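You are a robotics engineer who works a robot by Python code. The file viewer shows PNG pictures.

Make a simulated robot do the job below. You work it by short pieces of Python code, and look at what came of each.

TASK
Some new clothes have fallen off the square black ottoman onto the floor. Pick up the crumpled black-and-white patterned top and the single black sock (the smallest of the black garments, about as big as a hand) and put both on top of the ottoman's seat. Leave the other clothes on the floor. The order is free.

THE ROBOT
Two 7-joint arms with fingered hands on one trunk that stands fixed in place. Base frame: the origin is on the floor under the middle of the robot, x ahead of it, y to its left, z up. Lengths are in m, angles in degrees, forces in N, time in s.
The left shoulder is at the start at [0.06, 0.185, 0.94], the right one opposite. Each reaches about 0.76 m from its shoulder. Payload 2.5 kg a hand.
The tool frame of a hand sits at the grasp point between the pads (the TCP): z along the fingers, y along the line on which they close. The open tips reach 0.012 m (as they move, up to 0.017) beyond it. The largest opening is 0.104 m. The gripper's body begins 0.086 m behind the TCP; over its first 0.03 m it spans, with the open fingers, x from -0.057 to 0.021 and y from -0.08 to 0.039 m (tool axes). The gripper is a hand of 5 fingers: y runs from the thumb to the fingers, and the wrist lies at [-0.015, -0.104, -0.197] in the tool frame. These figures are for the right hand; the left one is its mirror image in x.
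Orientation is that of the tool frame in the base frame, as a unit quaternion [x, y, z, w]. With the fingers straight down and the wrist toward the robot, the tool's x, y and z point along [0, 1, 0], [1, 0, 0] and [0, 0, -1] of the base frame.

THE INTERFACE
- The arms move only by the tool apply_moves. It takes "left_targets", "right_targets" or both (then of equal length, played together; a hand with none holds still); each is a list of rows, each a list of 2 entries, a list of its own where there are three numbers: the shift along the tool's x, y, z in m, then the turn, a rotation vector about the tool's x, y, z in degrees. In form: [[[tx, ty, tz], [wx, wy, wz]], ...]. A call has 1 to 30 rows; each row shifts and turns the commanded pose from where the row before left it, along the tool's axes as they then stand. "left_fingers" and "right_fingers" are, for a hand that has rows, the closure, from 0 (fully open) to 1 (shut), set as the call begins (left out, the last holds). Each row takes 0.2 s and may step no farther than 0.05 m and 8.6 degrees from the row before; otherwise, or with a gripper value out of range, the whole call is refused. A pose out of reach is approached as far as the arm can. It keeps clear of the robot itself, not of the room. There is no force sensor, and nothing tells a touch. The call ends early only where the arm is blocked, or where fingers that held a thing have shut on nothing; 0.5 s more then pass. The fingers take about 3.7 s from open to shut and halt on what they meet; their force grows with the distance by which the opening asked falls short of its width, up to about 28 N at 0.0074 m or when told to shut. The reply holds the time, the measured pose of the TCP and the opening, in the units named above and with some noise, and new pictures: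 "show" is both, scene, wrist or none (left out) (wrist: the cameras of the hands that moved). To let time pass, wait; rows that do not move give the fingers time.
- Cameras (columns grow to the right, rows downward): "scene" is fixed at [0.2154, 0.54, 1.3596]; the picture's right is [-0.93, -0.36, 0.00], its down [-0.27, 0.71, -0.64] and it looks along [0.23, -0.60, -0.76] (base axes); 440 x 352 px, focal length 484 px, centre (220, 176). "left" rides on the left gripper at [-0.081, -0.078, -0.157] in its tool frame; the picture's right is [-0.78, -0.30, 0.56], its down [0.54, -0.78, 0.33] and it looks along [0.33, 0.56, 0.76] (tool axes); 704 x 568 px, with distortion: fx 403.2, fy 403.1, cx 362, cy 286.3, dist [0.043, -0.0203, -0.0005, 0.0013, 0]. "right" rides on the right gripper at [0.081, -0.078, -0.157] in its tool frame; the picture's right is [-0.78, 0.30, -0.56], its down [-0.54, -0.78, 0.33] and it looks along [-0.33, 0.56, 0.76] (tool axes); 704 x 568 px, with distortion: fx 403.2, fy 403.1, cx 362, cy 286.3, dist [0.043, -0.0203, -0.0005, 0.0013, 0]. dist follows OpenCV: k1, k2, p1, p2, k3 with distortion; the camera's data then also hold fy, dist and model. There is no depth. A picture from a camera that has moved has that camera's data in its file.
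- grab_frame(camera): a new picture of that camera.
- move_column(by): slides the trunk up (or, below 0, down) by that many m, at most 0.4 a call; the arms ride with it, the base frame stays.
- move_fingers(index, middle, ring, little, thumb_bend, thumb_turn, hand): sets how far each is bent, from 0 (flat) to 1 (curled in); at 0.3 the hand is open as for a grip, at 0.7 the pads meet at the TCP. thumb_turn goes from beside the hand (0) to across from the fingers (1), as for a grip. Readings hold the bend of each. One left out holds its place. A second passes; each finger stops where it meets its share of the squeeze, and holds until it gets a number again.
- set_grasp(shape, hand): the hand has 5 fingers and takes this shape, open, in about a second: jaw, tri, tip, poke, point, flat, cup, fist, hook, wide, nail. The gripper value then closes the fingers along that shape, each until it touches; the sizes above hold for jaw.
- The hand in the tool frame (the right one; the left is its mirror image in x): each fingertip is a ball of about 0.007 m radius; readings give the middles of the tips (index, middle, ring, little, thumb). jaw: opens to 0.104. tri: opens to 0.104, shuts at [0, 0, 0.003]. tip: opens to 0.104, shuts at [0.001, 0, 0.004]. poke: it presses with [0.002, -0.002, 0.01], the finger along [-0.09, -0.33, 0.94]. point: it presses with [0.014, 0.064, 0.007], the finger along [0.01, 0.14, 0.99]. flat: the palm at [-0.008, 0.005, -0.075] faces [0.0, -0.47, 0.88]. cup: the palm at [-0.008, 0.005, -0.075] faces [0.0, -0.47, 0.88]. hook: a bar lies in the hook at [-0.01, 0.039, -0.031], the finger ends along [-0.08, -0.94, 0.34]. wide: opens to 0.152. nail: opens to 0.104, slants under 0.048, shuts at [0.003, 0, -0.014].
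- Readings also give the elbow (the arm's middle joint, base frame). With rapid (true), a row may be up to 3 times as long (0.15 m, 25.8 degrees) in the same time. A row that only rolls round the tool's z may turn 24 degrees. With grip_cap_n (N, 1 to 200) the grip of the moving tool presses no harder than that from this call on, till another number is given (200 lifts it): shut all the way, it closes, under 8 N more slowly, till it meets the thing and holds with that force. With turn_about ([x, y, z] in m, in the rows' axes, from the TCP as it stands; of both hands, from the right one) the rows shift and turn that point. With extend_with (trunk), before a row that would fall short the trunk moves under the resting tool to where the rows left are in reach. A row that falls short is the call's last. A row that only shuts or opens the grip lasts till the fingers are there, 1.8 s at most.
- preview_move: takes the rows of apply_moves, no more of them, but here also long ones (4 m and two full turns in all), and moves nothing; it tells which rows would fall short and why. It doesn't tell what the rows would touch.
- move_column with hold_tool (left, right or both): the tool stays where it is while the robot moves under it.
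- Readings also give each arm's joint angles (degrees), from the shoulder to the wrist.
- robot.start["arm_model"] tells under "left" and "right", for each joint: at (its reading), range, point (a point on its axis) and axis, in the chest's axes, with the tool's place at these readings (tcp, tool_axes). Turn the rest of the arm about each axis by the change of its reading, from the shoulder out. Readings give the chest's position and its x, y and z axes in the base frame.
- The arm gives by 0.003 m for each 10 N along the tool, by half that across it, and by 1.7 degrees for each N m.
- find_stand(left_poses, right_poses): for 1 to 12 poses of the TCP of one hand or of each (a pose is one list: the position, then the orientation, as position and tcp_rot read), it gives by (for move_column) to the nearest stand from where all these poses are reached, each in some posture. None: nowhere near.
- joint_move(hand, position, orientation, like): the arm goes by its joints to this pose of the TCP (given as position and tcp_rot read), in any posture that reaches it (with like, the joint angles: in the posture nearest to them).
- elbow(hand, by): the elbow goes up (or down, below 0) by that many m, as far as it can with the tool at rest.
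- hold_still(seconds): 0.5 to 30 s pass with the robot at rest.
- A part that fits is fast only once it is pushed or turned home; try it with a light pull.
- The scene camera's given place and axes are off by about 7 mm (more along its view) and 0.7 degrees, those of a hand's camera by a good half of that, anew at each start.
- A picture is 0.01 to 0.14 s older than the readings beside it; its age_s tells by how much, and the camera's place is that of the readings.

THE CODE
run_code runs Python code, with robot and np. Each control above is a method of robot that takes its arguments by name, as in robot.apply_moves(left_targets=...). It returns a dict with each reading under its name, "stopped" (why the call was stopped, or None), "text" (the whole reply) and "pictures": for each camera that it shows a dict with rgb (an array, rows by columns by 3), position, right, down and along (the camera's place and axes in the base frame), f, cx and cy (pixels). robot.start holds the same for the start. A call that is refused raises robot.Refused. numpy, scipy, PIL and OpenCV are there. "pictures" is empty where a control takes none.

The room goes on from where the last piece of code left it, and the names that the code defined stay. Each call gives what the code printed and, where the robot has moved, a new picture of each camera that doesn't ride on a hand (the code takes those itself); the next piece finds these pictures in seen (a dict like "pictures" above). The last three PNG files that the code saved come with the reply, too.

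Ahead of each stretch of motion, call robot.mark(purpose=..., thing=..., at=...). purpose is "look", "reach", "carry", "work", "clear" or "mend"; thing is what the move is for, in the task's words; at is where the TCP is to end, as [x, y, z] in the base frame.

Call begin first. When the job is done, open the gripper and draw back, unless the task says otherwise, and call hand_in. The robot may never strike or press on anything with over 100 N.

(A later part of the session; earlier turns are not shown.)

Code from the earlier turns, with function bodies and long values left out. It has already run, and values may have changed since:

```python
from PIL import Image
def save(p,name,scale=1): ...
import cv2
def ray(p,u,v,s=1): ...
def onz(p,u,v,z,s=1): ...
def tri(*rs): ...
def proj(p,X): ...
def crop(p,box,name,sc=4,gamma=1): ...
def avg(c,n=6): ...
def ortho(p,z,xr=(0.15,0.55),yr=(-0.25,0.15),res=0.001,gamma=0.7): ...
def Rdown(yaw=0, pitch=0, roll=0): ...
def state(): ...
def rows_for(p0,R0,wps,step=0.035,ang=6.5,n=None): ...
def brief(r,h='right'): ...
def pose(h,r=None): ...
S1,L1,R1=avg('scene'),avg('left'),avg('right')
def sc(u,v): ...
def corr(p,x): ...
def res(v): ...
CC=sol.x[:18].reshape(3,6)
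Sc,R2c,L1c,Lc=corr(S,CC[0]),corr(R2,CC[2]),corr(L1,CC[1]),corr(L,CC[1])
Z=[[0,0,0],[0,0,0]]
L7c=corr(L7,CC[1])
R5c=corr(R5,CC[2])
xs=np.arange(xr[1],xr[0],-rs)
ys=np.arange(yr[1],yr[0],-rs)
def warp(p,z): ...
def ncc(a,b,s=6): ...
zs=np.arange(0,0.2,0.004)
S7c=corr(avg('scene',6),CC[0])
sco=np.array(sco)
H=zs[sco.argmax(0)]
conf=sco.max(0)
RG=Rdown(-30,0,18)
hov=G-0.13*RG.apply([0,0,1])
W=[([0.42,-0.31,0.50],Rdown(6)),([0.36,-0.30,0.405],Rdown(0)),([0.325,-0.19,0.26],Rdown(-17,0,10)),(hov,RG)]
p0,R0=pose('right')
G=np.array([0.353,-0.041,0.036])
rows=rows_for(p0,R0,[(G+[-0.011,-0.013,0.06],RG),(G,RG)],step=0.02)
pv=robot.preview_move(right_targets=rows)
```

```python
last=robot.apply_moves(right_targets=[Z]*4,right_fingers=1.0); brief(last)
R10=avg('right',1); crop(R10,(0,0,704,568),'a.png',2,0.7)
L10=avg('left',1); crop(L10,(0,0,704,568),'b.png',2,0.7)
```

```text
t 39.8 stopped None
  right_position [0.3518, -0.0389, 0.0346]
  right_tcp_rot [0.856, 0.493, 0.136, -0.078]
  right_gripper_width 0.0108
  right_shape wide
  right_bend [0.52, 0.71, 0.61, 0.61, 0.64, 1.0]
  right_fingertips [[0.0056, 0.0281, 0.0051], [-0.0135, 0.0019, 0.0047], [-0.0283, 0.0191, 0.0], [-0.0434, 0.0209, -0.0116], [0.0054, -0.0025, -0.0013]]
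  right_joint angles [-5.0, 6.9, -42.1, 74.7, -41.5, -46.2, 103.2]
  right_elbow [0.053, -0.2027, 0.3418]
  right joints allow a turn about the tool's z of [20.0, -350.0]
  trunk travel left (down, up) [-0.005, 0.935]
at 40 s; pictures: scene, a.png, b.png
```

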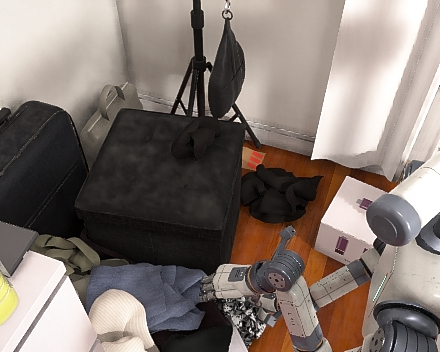

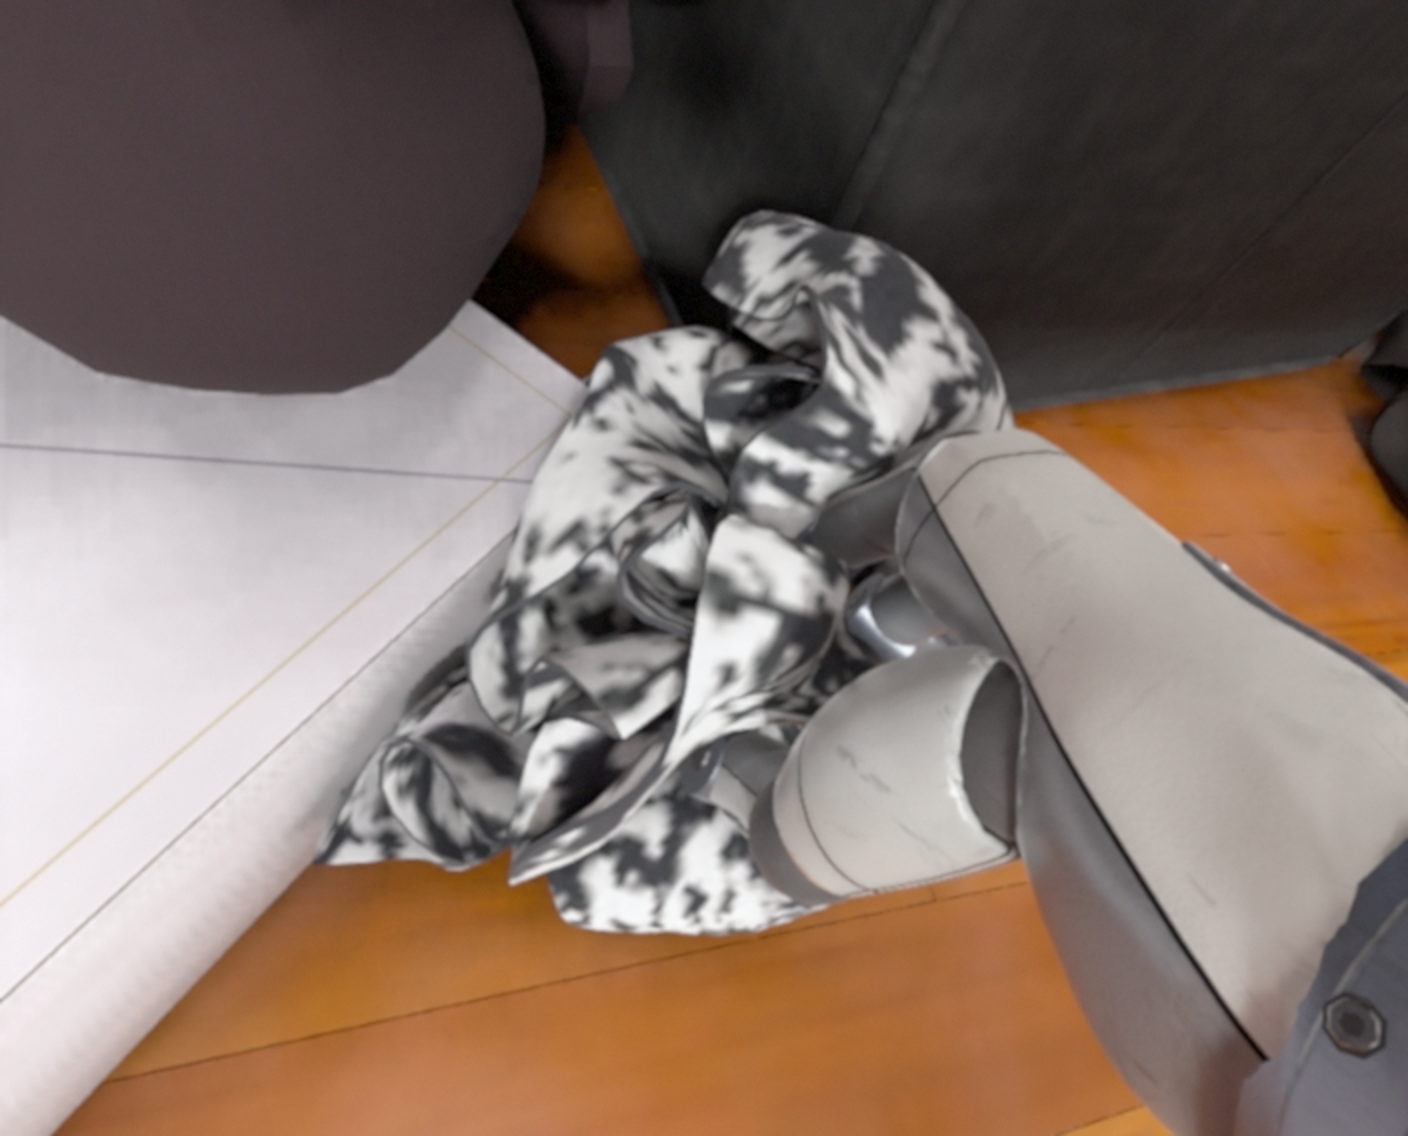

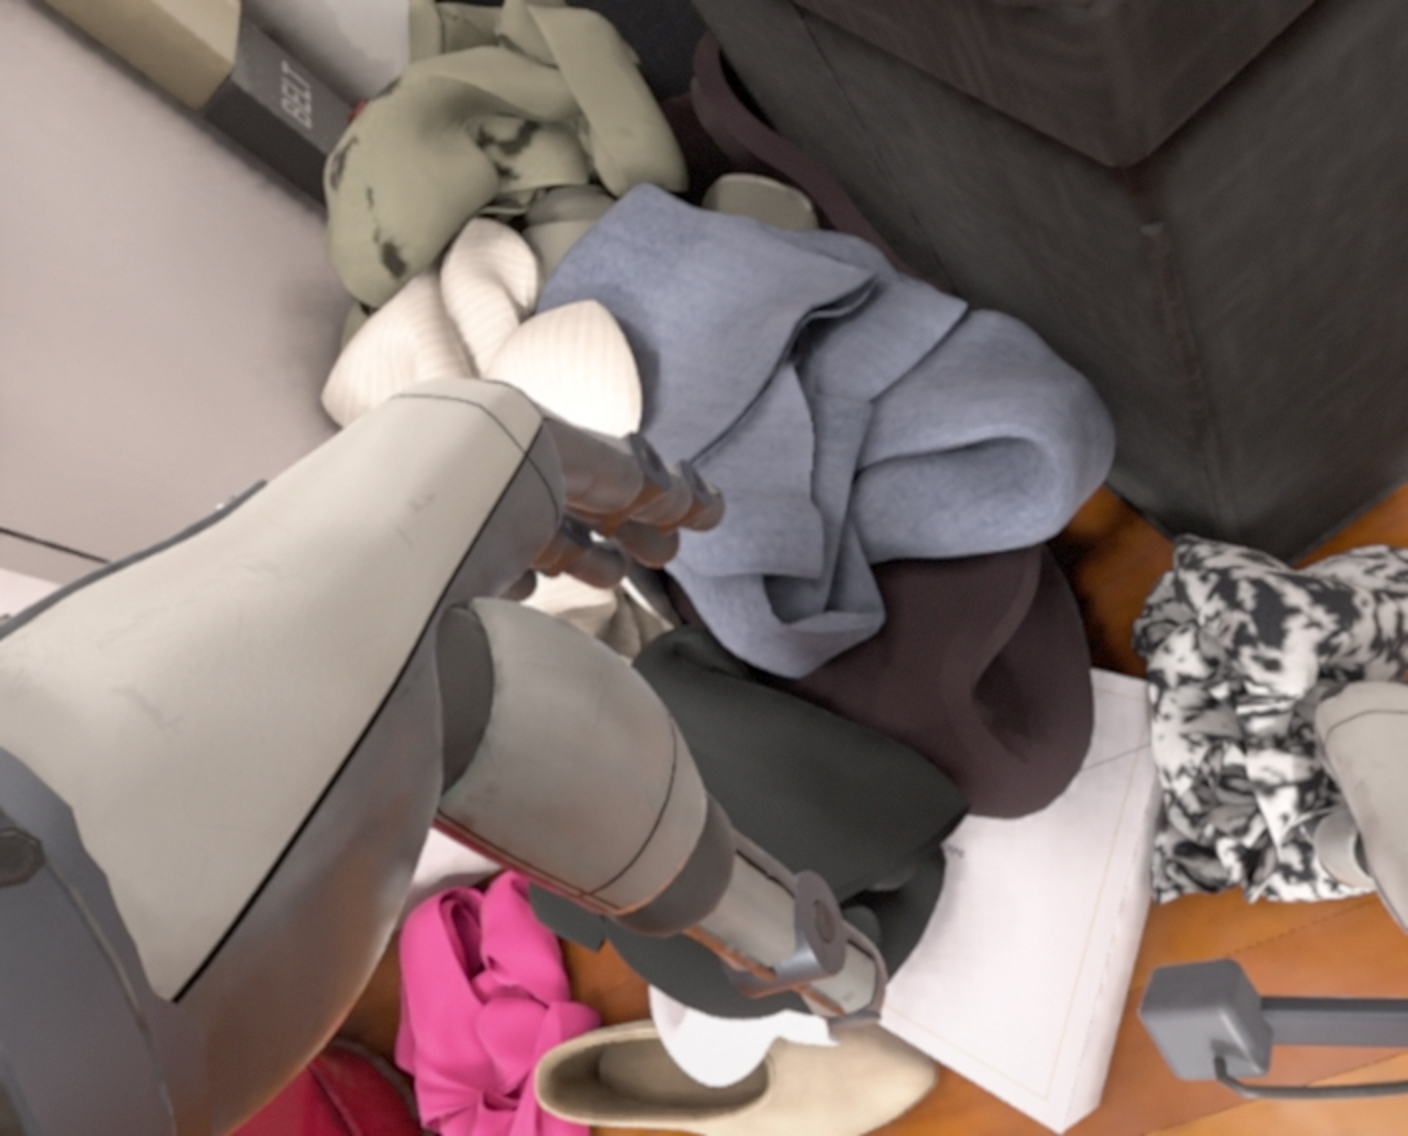

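```python
p0,R0=pose('right')
W=[([0.33,-0.085,0.085],Rdown(-30,0,16)),([0.32,-0.17,0.17],Rdown(-22,0,10)),([0.34,-0.26,0.27],Rdown(-10,0,5))]
rows=rows_for(p0,R0,W,step=0.025)
pv=robot.preview_move(right_targets=rows);print(len(rows),pv['text'])
if 'every row is in reach' in pv['text']:
    robot.mark(purpose='carry',thing='black-and-white patterned top',at=[0.62,-0.16,0.445])
    last=robot.apply_moves(right_targets=rows); brief(last)
    R11=avg('right',1); crop(R11,(0,0,704,568),'a.png',2,0.7)
    S11=avg('scene',1); crop(S11,(0,0,440,352),'b.png',3,0.7)
    L11=avg('left',1); crop(L11,(0,0,704,568),'c.png',2,0.7)
```

```text
15 every row is in reach
right fingertips at the last pose, as now bent (base frame): [[0.367, -0.26, 0.268], [0.342, -0.274, 0.264], [0.345, -0.289, 0.267], [0.343, -0.305, 0.279], [0.342, -0.255, 0.272]]
t 43.8 stopped None
  right_position [0.3398, -0.2596, 0.2708]
  right_tcp_rot [0.765, 0.643, 0.032, -0.027]
  right_gripper_width 0.0089
  right_shape wide
  right_bend [0.56, 0.69, 0.7, 0.7, 0.72, 0.99]
  right_fingertips [[0.0052, 0.0259, 0.0031], [-0.0107, 0.0047, 0.0062], [-0.0266, 0.0071, -0.0007], [-0.0431, 0.0107, -0.0125], [0.0086, 0.002, -0.0013]]
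  right_joint angles [-21.7, 78.2, -13.2, 135.1, 20.6, -55.4, 76.1]
  right_elbow [0.0551, -0.4488, 0.5477]
  right joints allow a turn about the tool's z of [60.0, -140.0]
  trunk travel left (down, up) [-0.005, 0.935]
at 45 s; pictures: scene, a.png, b.png, c.png
```

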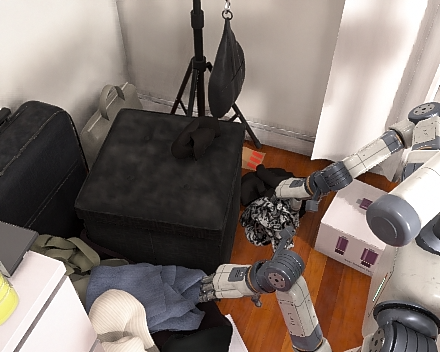

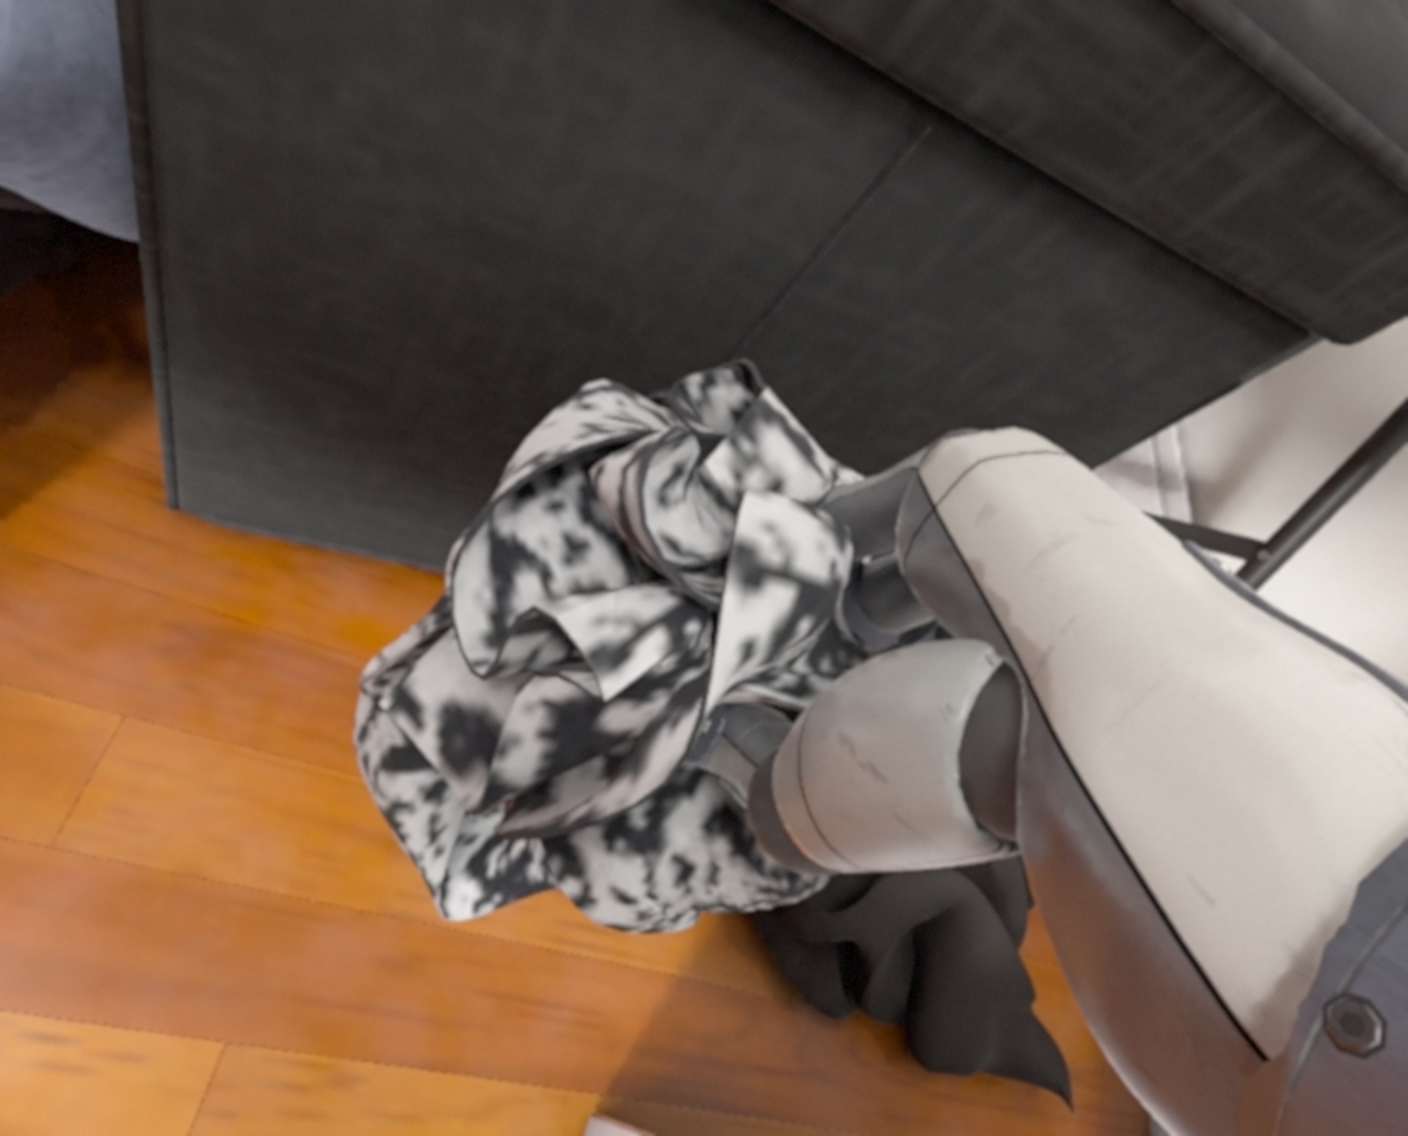

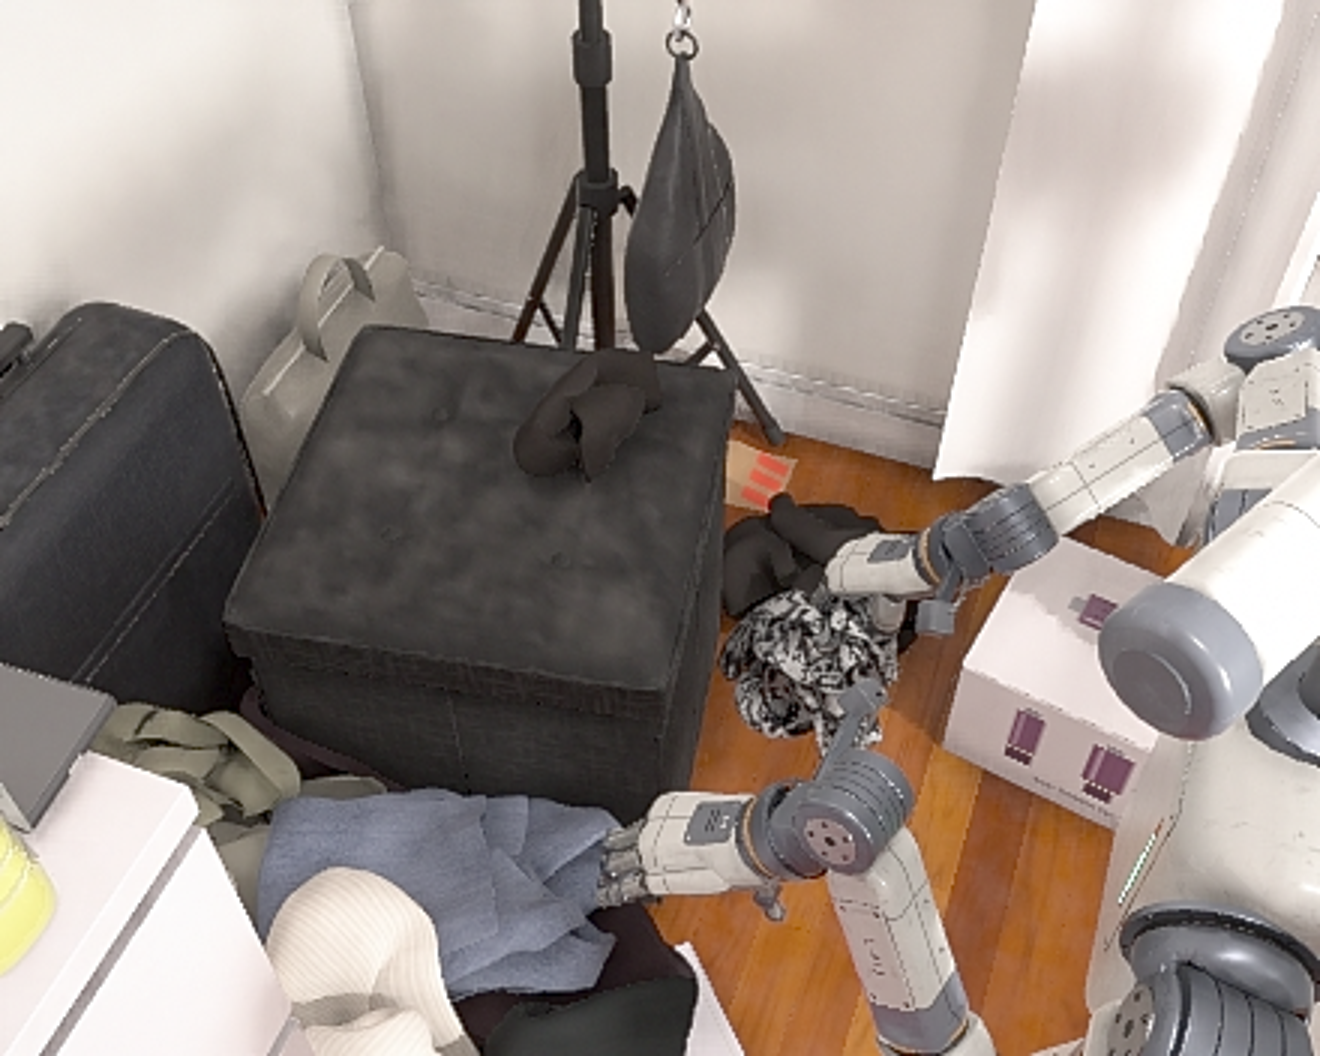

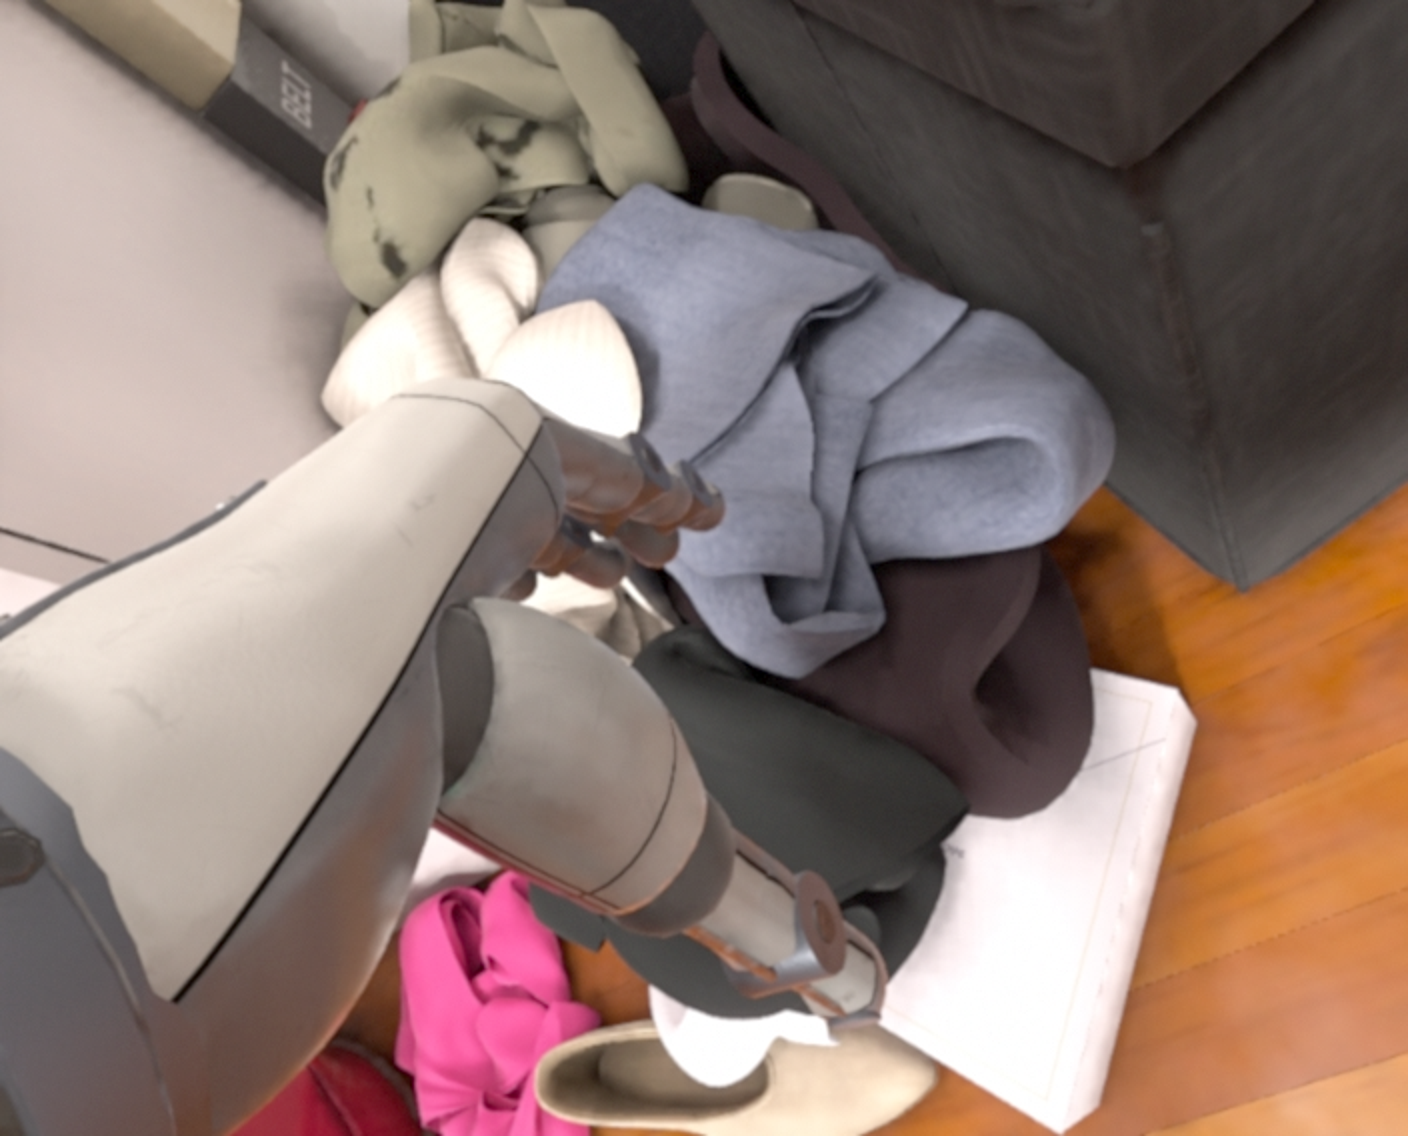

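```python
S11c,R11c=corr(S11,CC[0]),corr(R11,CC[2])
c,e=tri(ray(S11c,808,668,3),ray(R11c,600,660,2));print(c,e,c-np.array(last['right_position']))
print('radius',88/3/483.6*np.linalg.norm(c-S11c['position']))
print('far',tri(ray(S11c,722,655,3),ray(R11c,735,365,2)))
print('left',tri(ray(S11c,825,748,3),ray(R11c,360,700,2)))
p0,R0=pose('right')
for yaw,pit in ((0,0),(10,0),(10,10),(20,10)):
    W=[([0.355,-0.305,0.40],Rdown(0,0,3)),([0.375,-0.305,0.53],Rdown(yaw)),([0.47,-0.245,0.575],Rdown(yaw)),([0.60,-0.19,0.565],Rdown(yaw,pit*.7)),([0.65,-0.185,0.53],Rdown(yaw,pit)),([0.65,-0.185,0.46],Rdown(yaw,pit))]
    rows=rows_for(p0,R0,W,step=0.03);print(yaw,pit,len(rows),robot.preview_move(right_targets=rows)['text'])
```

```text
[ 0.3697 -0.2432  0.2309] [0.0061, 0.0061] [ 0.0299  0.0164 -0.0399]
radius 0.08340105053354391
far (array([ 0.4564, -0.2371,  0.2528]), [0.0155, 0.0155])
left (array([ 0.3385, -0.1849,  0.2082]), [0.0019, 0.0019])
0 0 24 every row is in reach
right fingertips at the last pose, as now bent (base frame): [[0.676, -0.181, 0.457], [0.655, -0.196, 0.454], [0.657, -0.213, 0.46], [0.66, -0.229, 0.472], [0.652, -0.178, 0.462]]
10 0 24 every row is in reach
right fingertips at the last pose, as now bent (base frame): [[0.675, -0.177, 0.457], [0.657, -0.195, 0.454], [0.662, -0.212, 0.46], [0.668, -0.227, 0.472], [0.651, -0.178, 0.462]]
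10 10 24 every row is in reach
right fingertips at the last pose, as now bent (base frame): [[0.675, -0.177, 0.462], [0.658, -0.195, 0.455], [0.662, -0.212, 0.462], [0.666, -0.227, 0.474], [0.651, -0.178, 0.463]]
20 10 24 every row is in reach
right fingertips at the last pose, as now bent (base frame): [[0.673, -0.173, 0.462], [0.659, -0.194, 0.456], [0.666, -0.21, 0.462], [0.672, -0.224, 0.474], [0.649, -0.178, 0.463]]
at 45 s; pictures: scene
```

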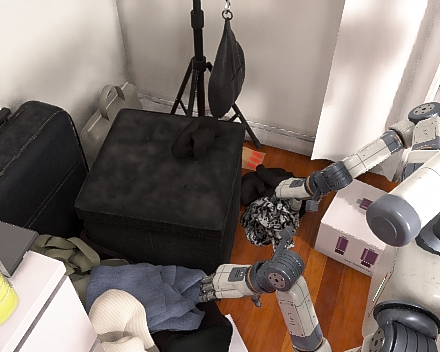

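```python
p0,R0=pose('right')
W=[([0.352,-0.305,0.40],Rdown(0,0,3)),([0.372,-0.305,0.53],Rdown(8)),([0.47,-0.235,0.575],Rdown(10)),([0.595,-0.175,0.565],Rdown(10,3)),([0.637,-0.168,0.525],Rdown(10,5)),([0.64,-0.168,0.462],Rdown(10,5))]
rows=rows_for(p0,R0,W,step=0.028)
pv=robot.preview_move(right_targets=rows);print(len(rows),pv['text'])
if 'every row is in reach' in pv['text']:
    robot.mark(purpose='carry',thing='black-and-white patterned top',at=[0.64,-0.168,0.462])
    last=robot.apply_moves(right_targets=rows); brief(last)
    R12=avg('right',1); crop(R12,(0,0,704,568),'a.png',2,0.7)
    S12=avg('scene',1); crop(S12,(0,0,440,352),'b.png',3,0.7)
```

```text
25 every row is in reach
right fingertips at the last pose, as now bent (base frame): [[0.666, -0.16, 0.462], [0.648, -0.178, 0.457], [0.652, -0.195, 0.463], [0.657, -0.21, 0.475], [0.641, -0.161, 0.465]]
t 52.7 stopped None
  right_position [0.6397, -0.169, 0.4629]
  right_tcp_rot [0.643, 0.765, 0.035, 0.027]
  right_gripper_width 0.0088
  right_shape wide
  right_bend [0.56, 0.69, 0.7, 0.7, 0.73, 0.99]
  right_fingertips [[0.0052, 0.0259, 0.0031], [-0.0107, 0.0047, 0.0062], [-0.0266, 0.0071, -0.0007], [-0.0431, 0.0107, -0.0125], [0.0084, 0.003, -0.0023]]
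  right_joint angles [77.2, 30.4, -55.6, 66.4, 54.6, -69.9, 18.7]
  right_elbow [0.2981, -0.3082, 0.5704]
  right joints allow a turn about the tool's z of [80.0, -40.0]
  trunk travel left (down, up) [-0.005, 0.935]
at 53 s; pictures: scene, a.png, b.png
```

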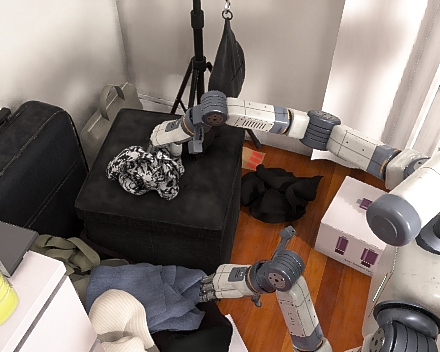

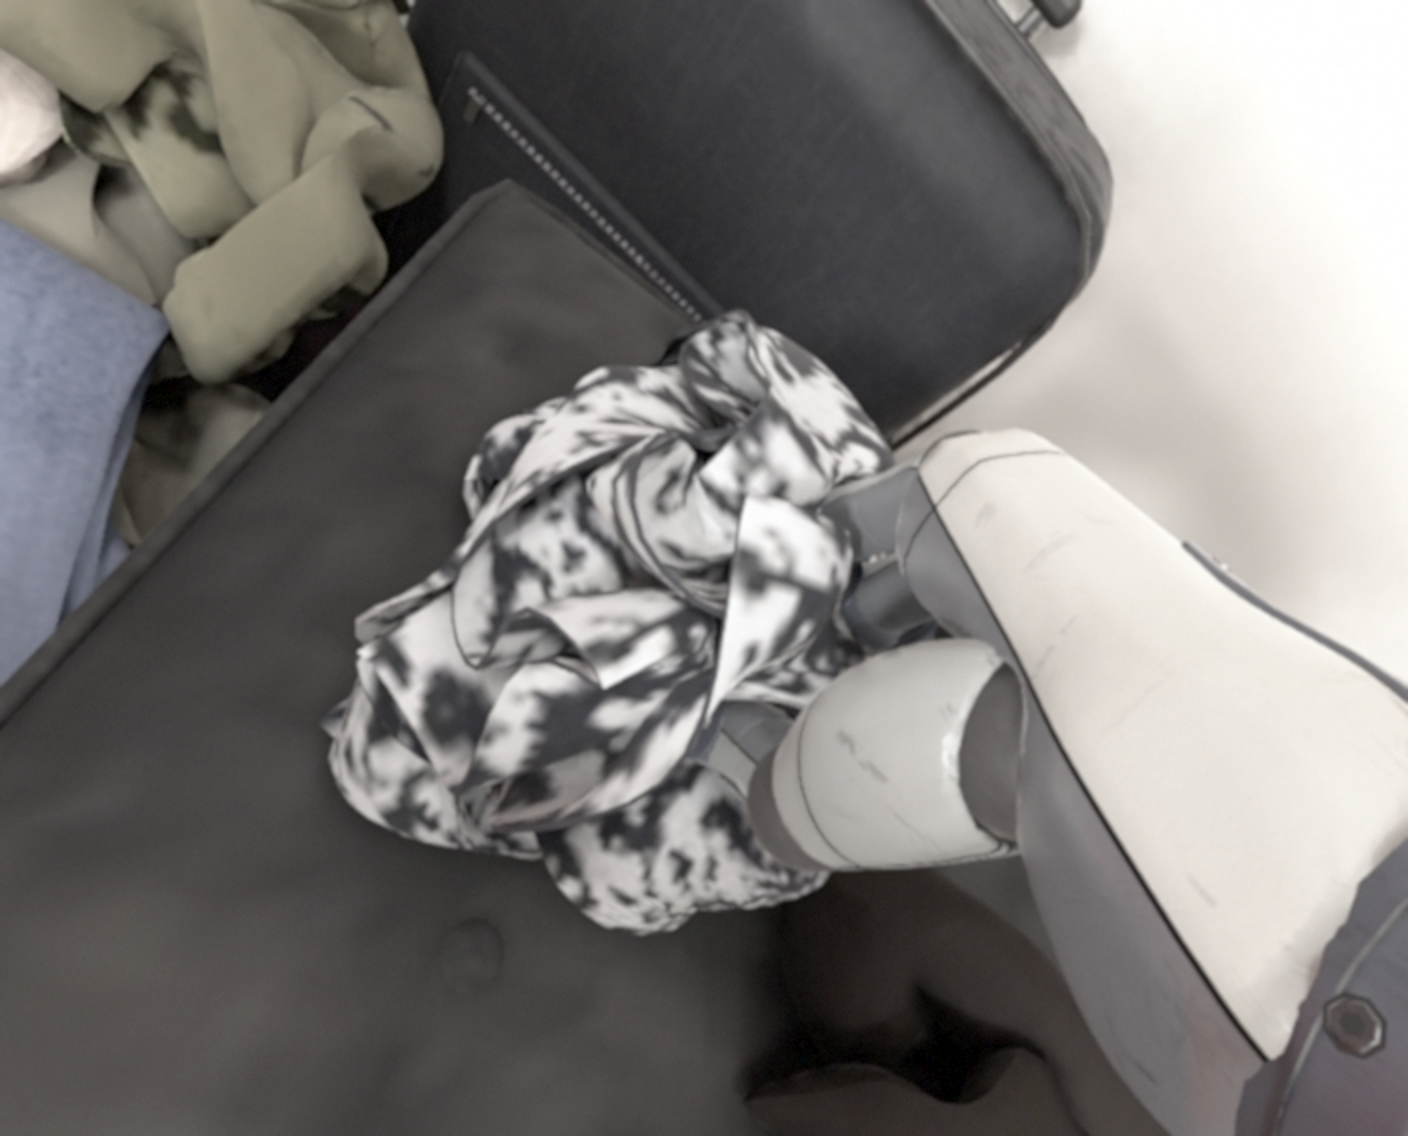

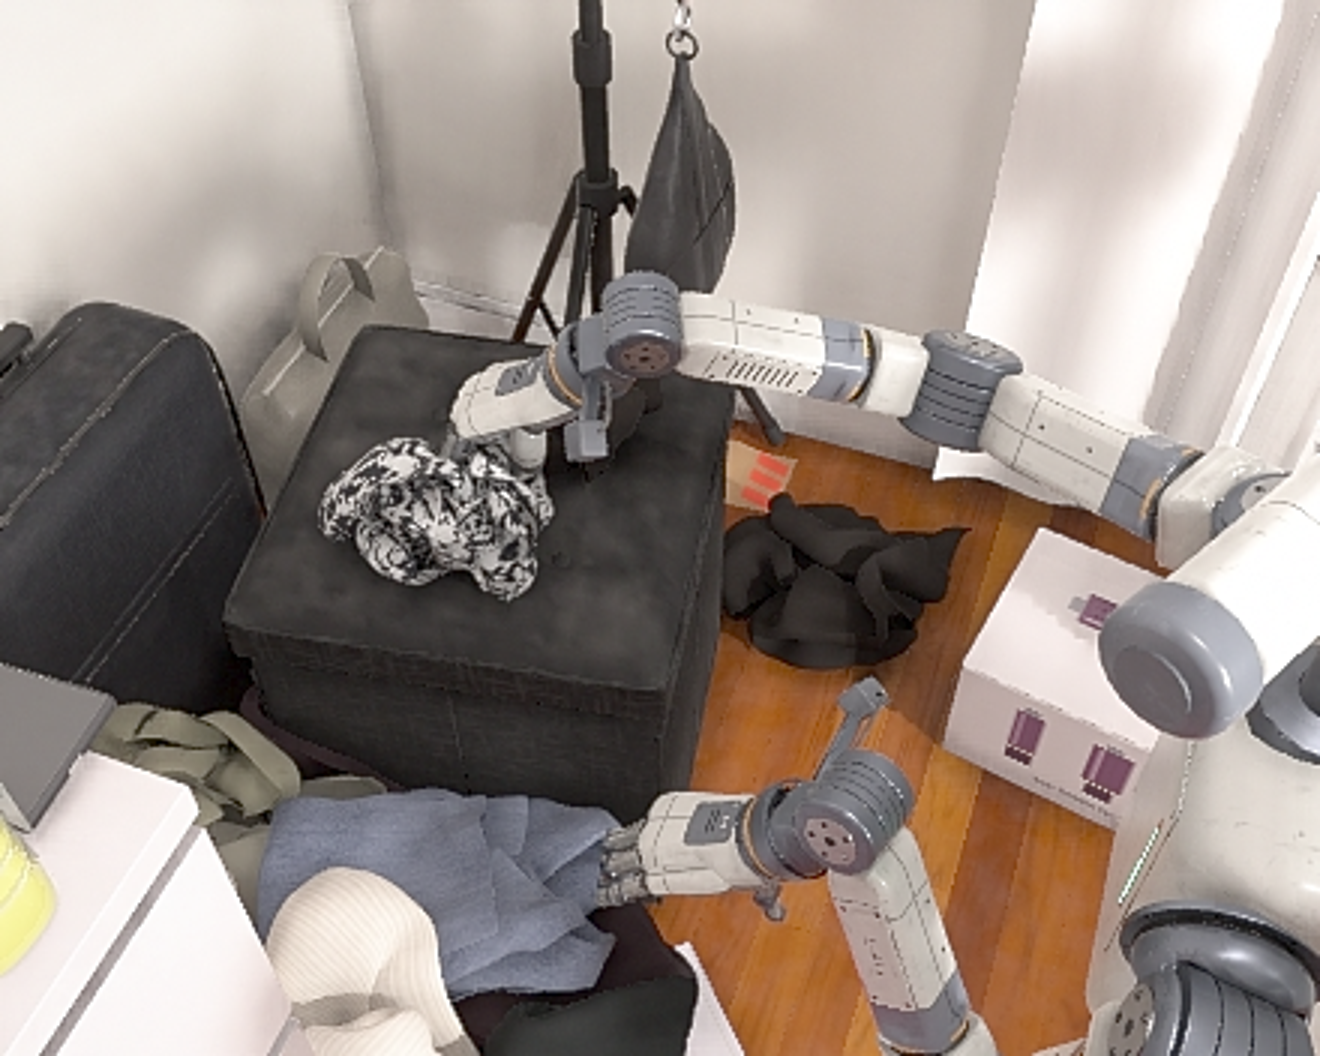

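```python
robot.mark(purpose='clear',thing='black-and-white patterned top',at=[0.61,-0.19,0.585])
last=robot.apply_moves(right_targets=[Z],right_fingers=0.2); brief(last)
if last['right_gripper_width']>0.09:
    p0,R0=pose('right')
    rows=rows_for(p0,R0,[([0.632,-0.177,0.53],Rdown(10,5)),([0.61,-0.19,0.585],Rdown(10,5))],step=0.025)
    last=robot.apply_moves(right_targets=rows); brief(last)
R13=avg('right',1); crop(R13,(0,0,704,568),'a.png',2,0.7)
S13=avg('scene',1); crop(S13,(0,0,440,352),'b.png',3,0.7)
```

```text
t 54.4 stopped None
  right_position [0.6409, -0.1679, 0.4624]
  right_tcp_rot [0.643, 0.765, 0.034, 0.027]
  right_gripper_width 0.12
  right_shape wide
  right_bend [0.26, 0.25, 0.24, 0.19, 0.05, 0.98]
  right_fingertips [[0.0065, 0.0674, -0.0033], [-0.0098, 0.0677, -0.0004], [-0.0281, 0.0674, -0.0046], [-0.042, 0.0645, -0.0242], [0.0011, -0.068, -0.0032]]
  right_joint angles [77.2, 30.4, -55.6, 66.3, 54.6, -69.9, 18.7]
  right_elbow [0.2998, -0.3104, 0.5686]
  right joints allow a turn about the tool's z of [80.0, -40.0]
  trunk travel left (down, up) [-0.005, 0.935]
t 56.1 stopped None
  right_position [0.6095, -0.1923, 0.5855]
  right_tcp_rot [0.643, 0.765, 0.034, 0.031]
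  right_gripper_width 0.1201
  right_shape wide
  right_bend [0.26, 0.25, 0.24, 0.19, 0.04, 0.97]
  right_fingertips [[0.0065, 0.0674, -0.0033], [-0.0098, 0.0677, -0.0004], [-0.0278, 0.0694, -0.0056], [-0.042, 0.0645, -0.0242], [0.0016, -0.0679, -0.0035]]
  right_joint angles [90.1, 32.4, -50.6, 67.8, 59.4, -85.7, 15.9]
  right_elbow [0.2945, -0.3156, 0.6235]
  right joints allow a turn about the tool's z of [80.0, -50.0]
  trunk travel left (down, up) [-0.005, 0.935]
at 56 s; pictures: scene, a.png, b.png
```

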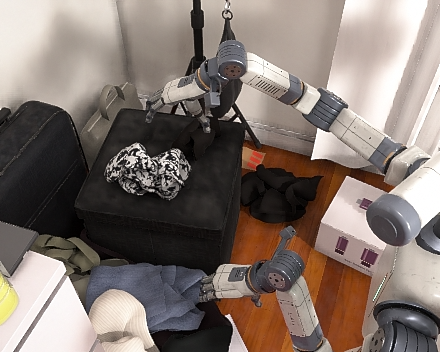

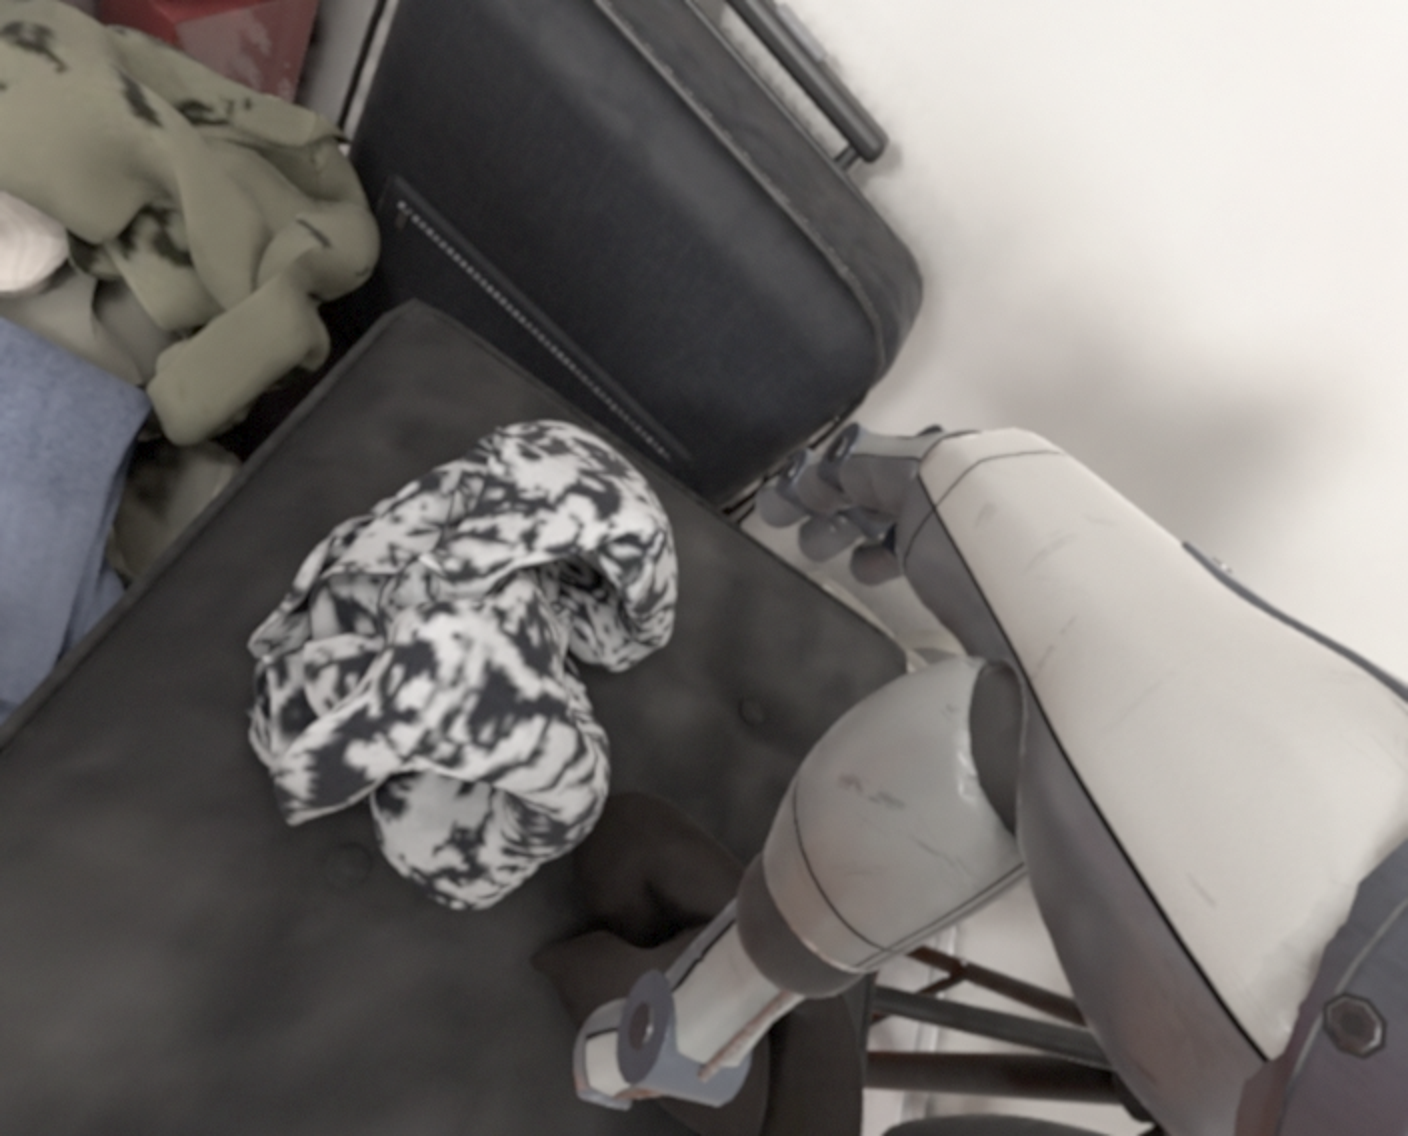

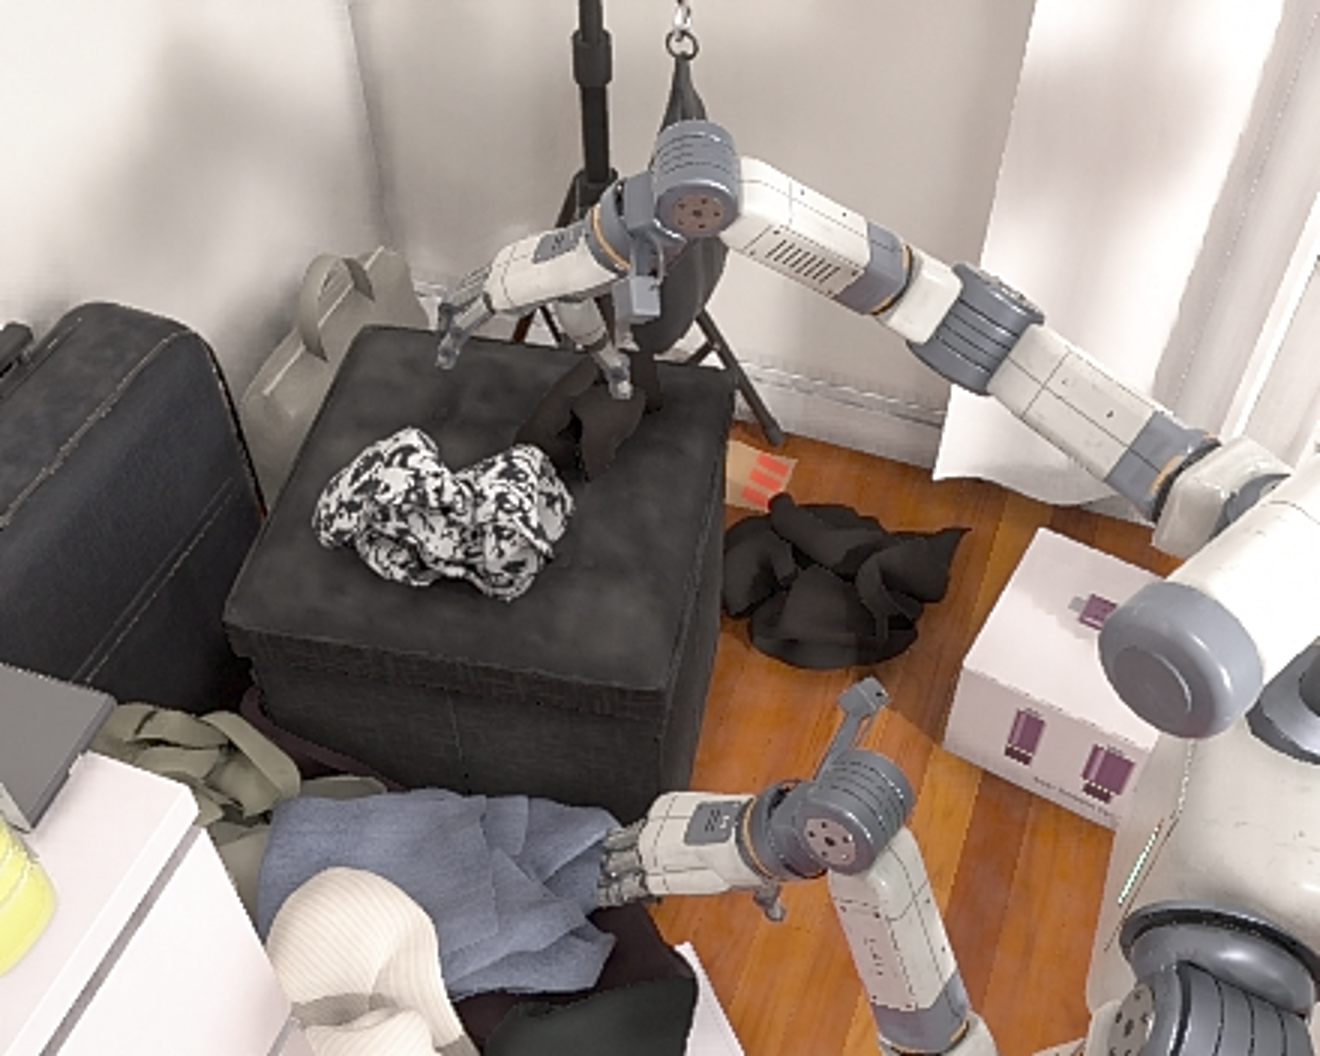

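```python
p0,R0=pose('right')
rows=rows_for(p0,R0,[([0.46,-0.25,0.605],Rdown(10,5))],step=0.035)
pv=robot.preview_move(right_targets=rows);print(pv['text'])
if 'every row is in reach' in pv['text']:
    robot.mark(purpose='clear',thing='black-and-white patterned top',at=[0.46,-0.25,0.605])
    last=robot.apply_moves(right_targets=rows,right_fingers=0.0); brief(last)
R14=avg('right',3); crop(R14,(0,0,704,568),'a.png',2,0.6)
S14=avg('scene',3); crop(S14,(0,0,440,352),'b.png',3,0.6)
d=np.abs(S14['rgb'].astype(int)-S1['rgb']).clip(0,85)*3
Image.fromarray(d.astype(np.uint8)).resize((880,704)).save('c.png')
```

```text
every row is in reach
right fingertips at the last pose, as now bent (base frame): [[0.525, -0.232, 0.614], [0.528, -0.248, 0.612], [0.532, -0.265, 0.616], [0.529, -0.281, 0.635], [0.392, -0.26, 0.602]]
t 57.7 stopped None
  right_position [0.4597, -0.2486, 0.6046]
  right_tcp_rot [0.643, 0.765, 0.034, 0.027]
  right_gripper_width 0.1517
  right_shape wide
  right_bend [0.14, 0.16, 0.13, 0.0, 0.0, 1.0]
  right_fingertips [[0.0058, 0.0822, -0.0142], [-0.0111, 0.0824, -0.0128], [-0.0272, 0.0832, -0.0173], [-0.0449, 0.0759, -0.0364], [0.0002, -0.0841, -0.0153]]
  right_joint angles [83.2, 60.1, -39.5, 106.3, 76.1, -97.7, 27.6]
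  right_elbow [0.2064, -0.4134, 0.6102]
  right joints allow a turn about the tool's z of [140.0, -90.0]
  trunk travel left (down, up) [-0.005, 0.935]
at 58 s; pictures: scene, a.png, b.png, c.png
```

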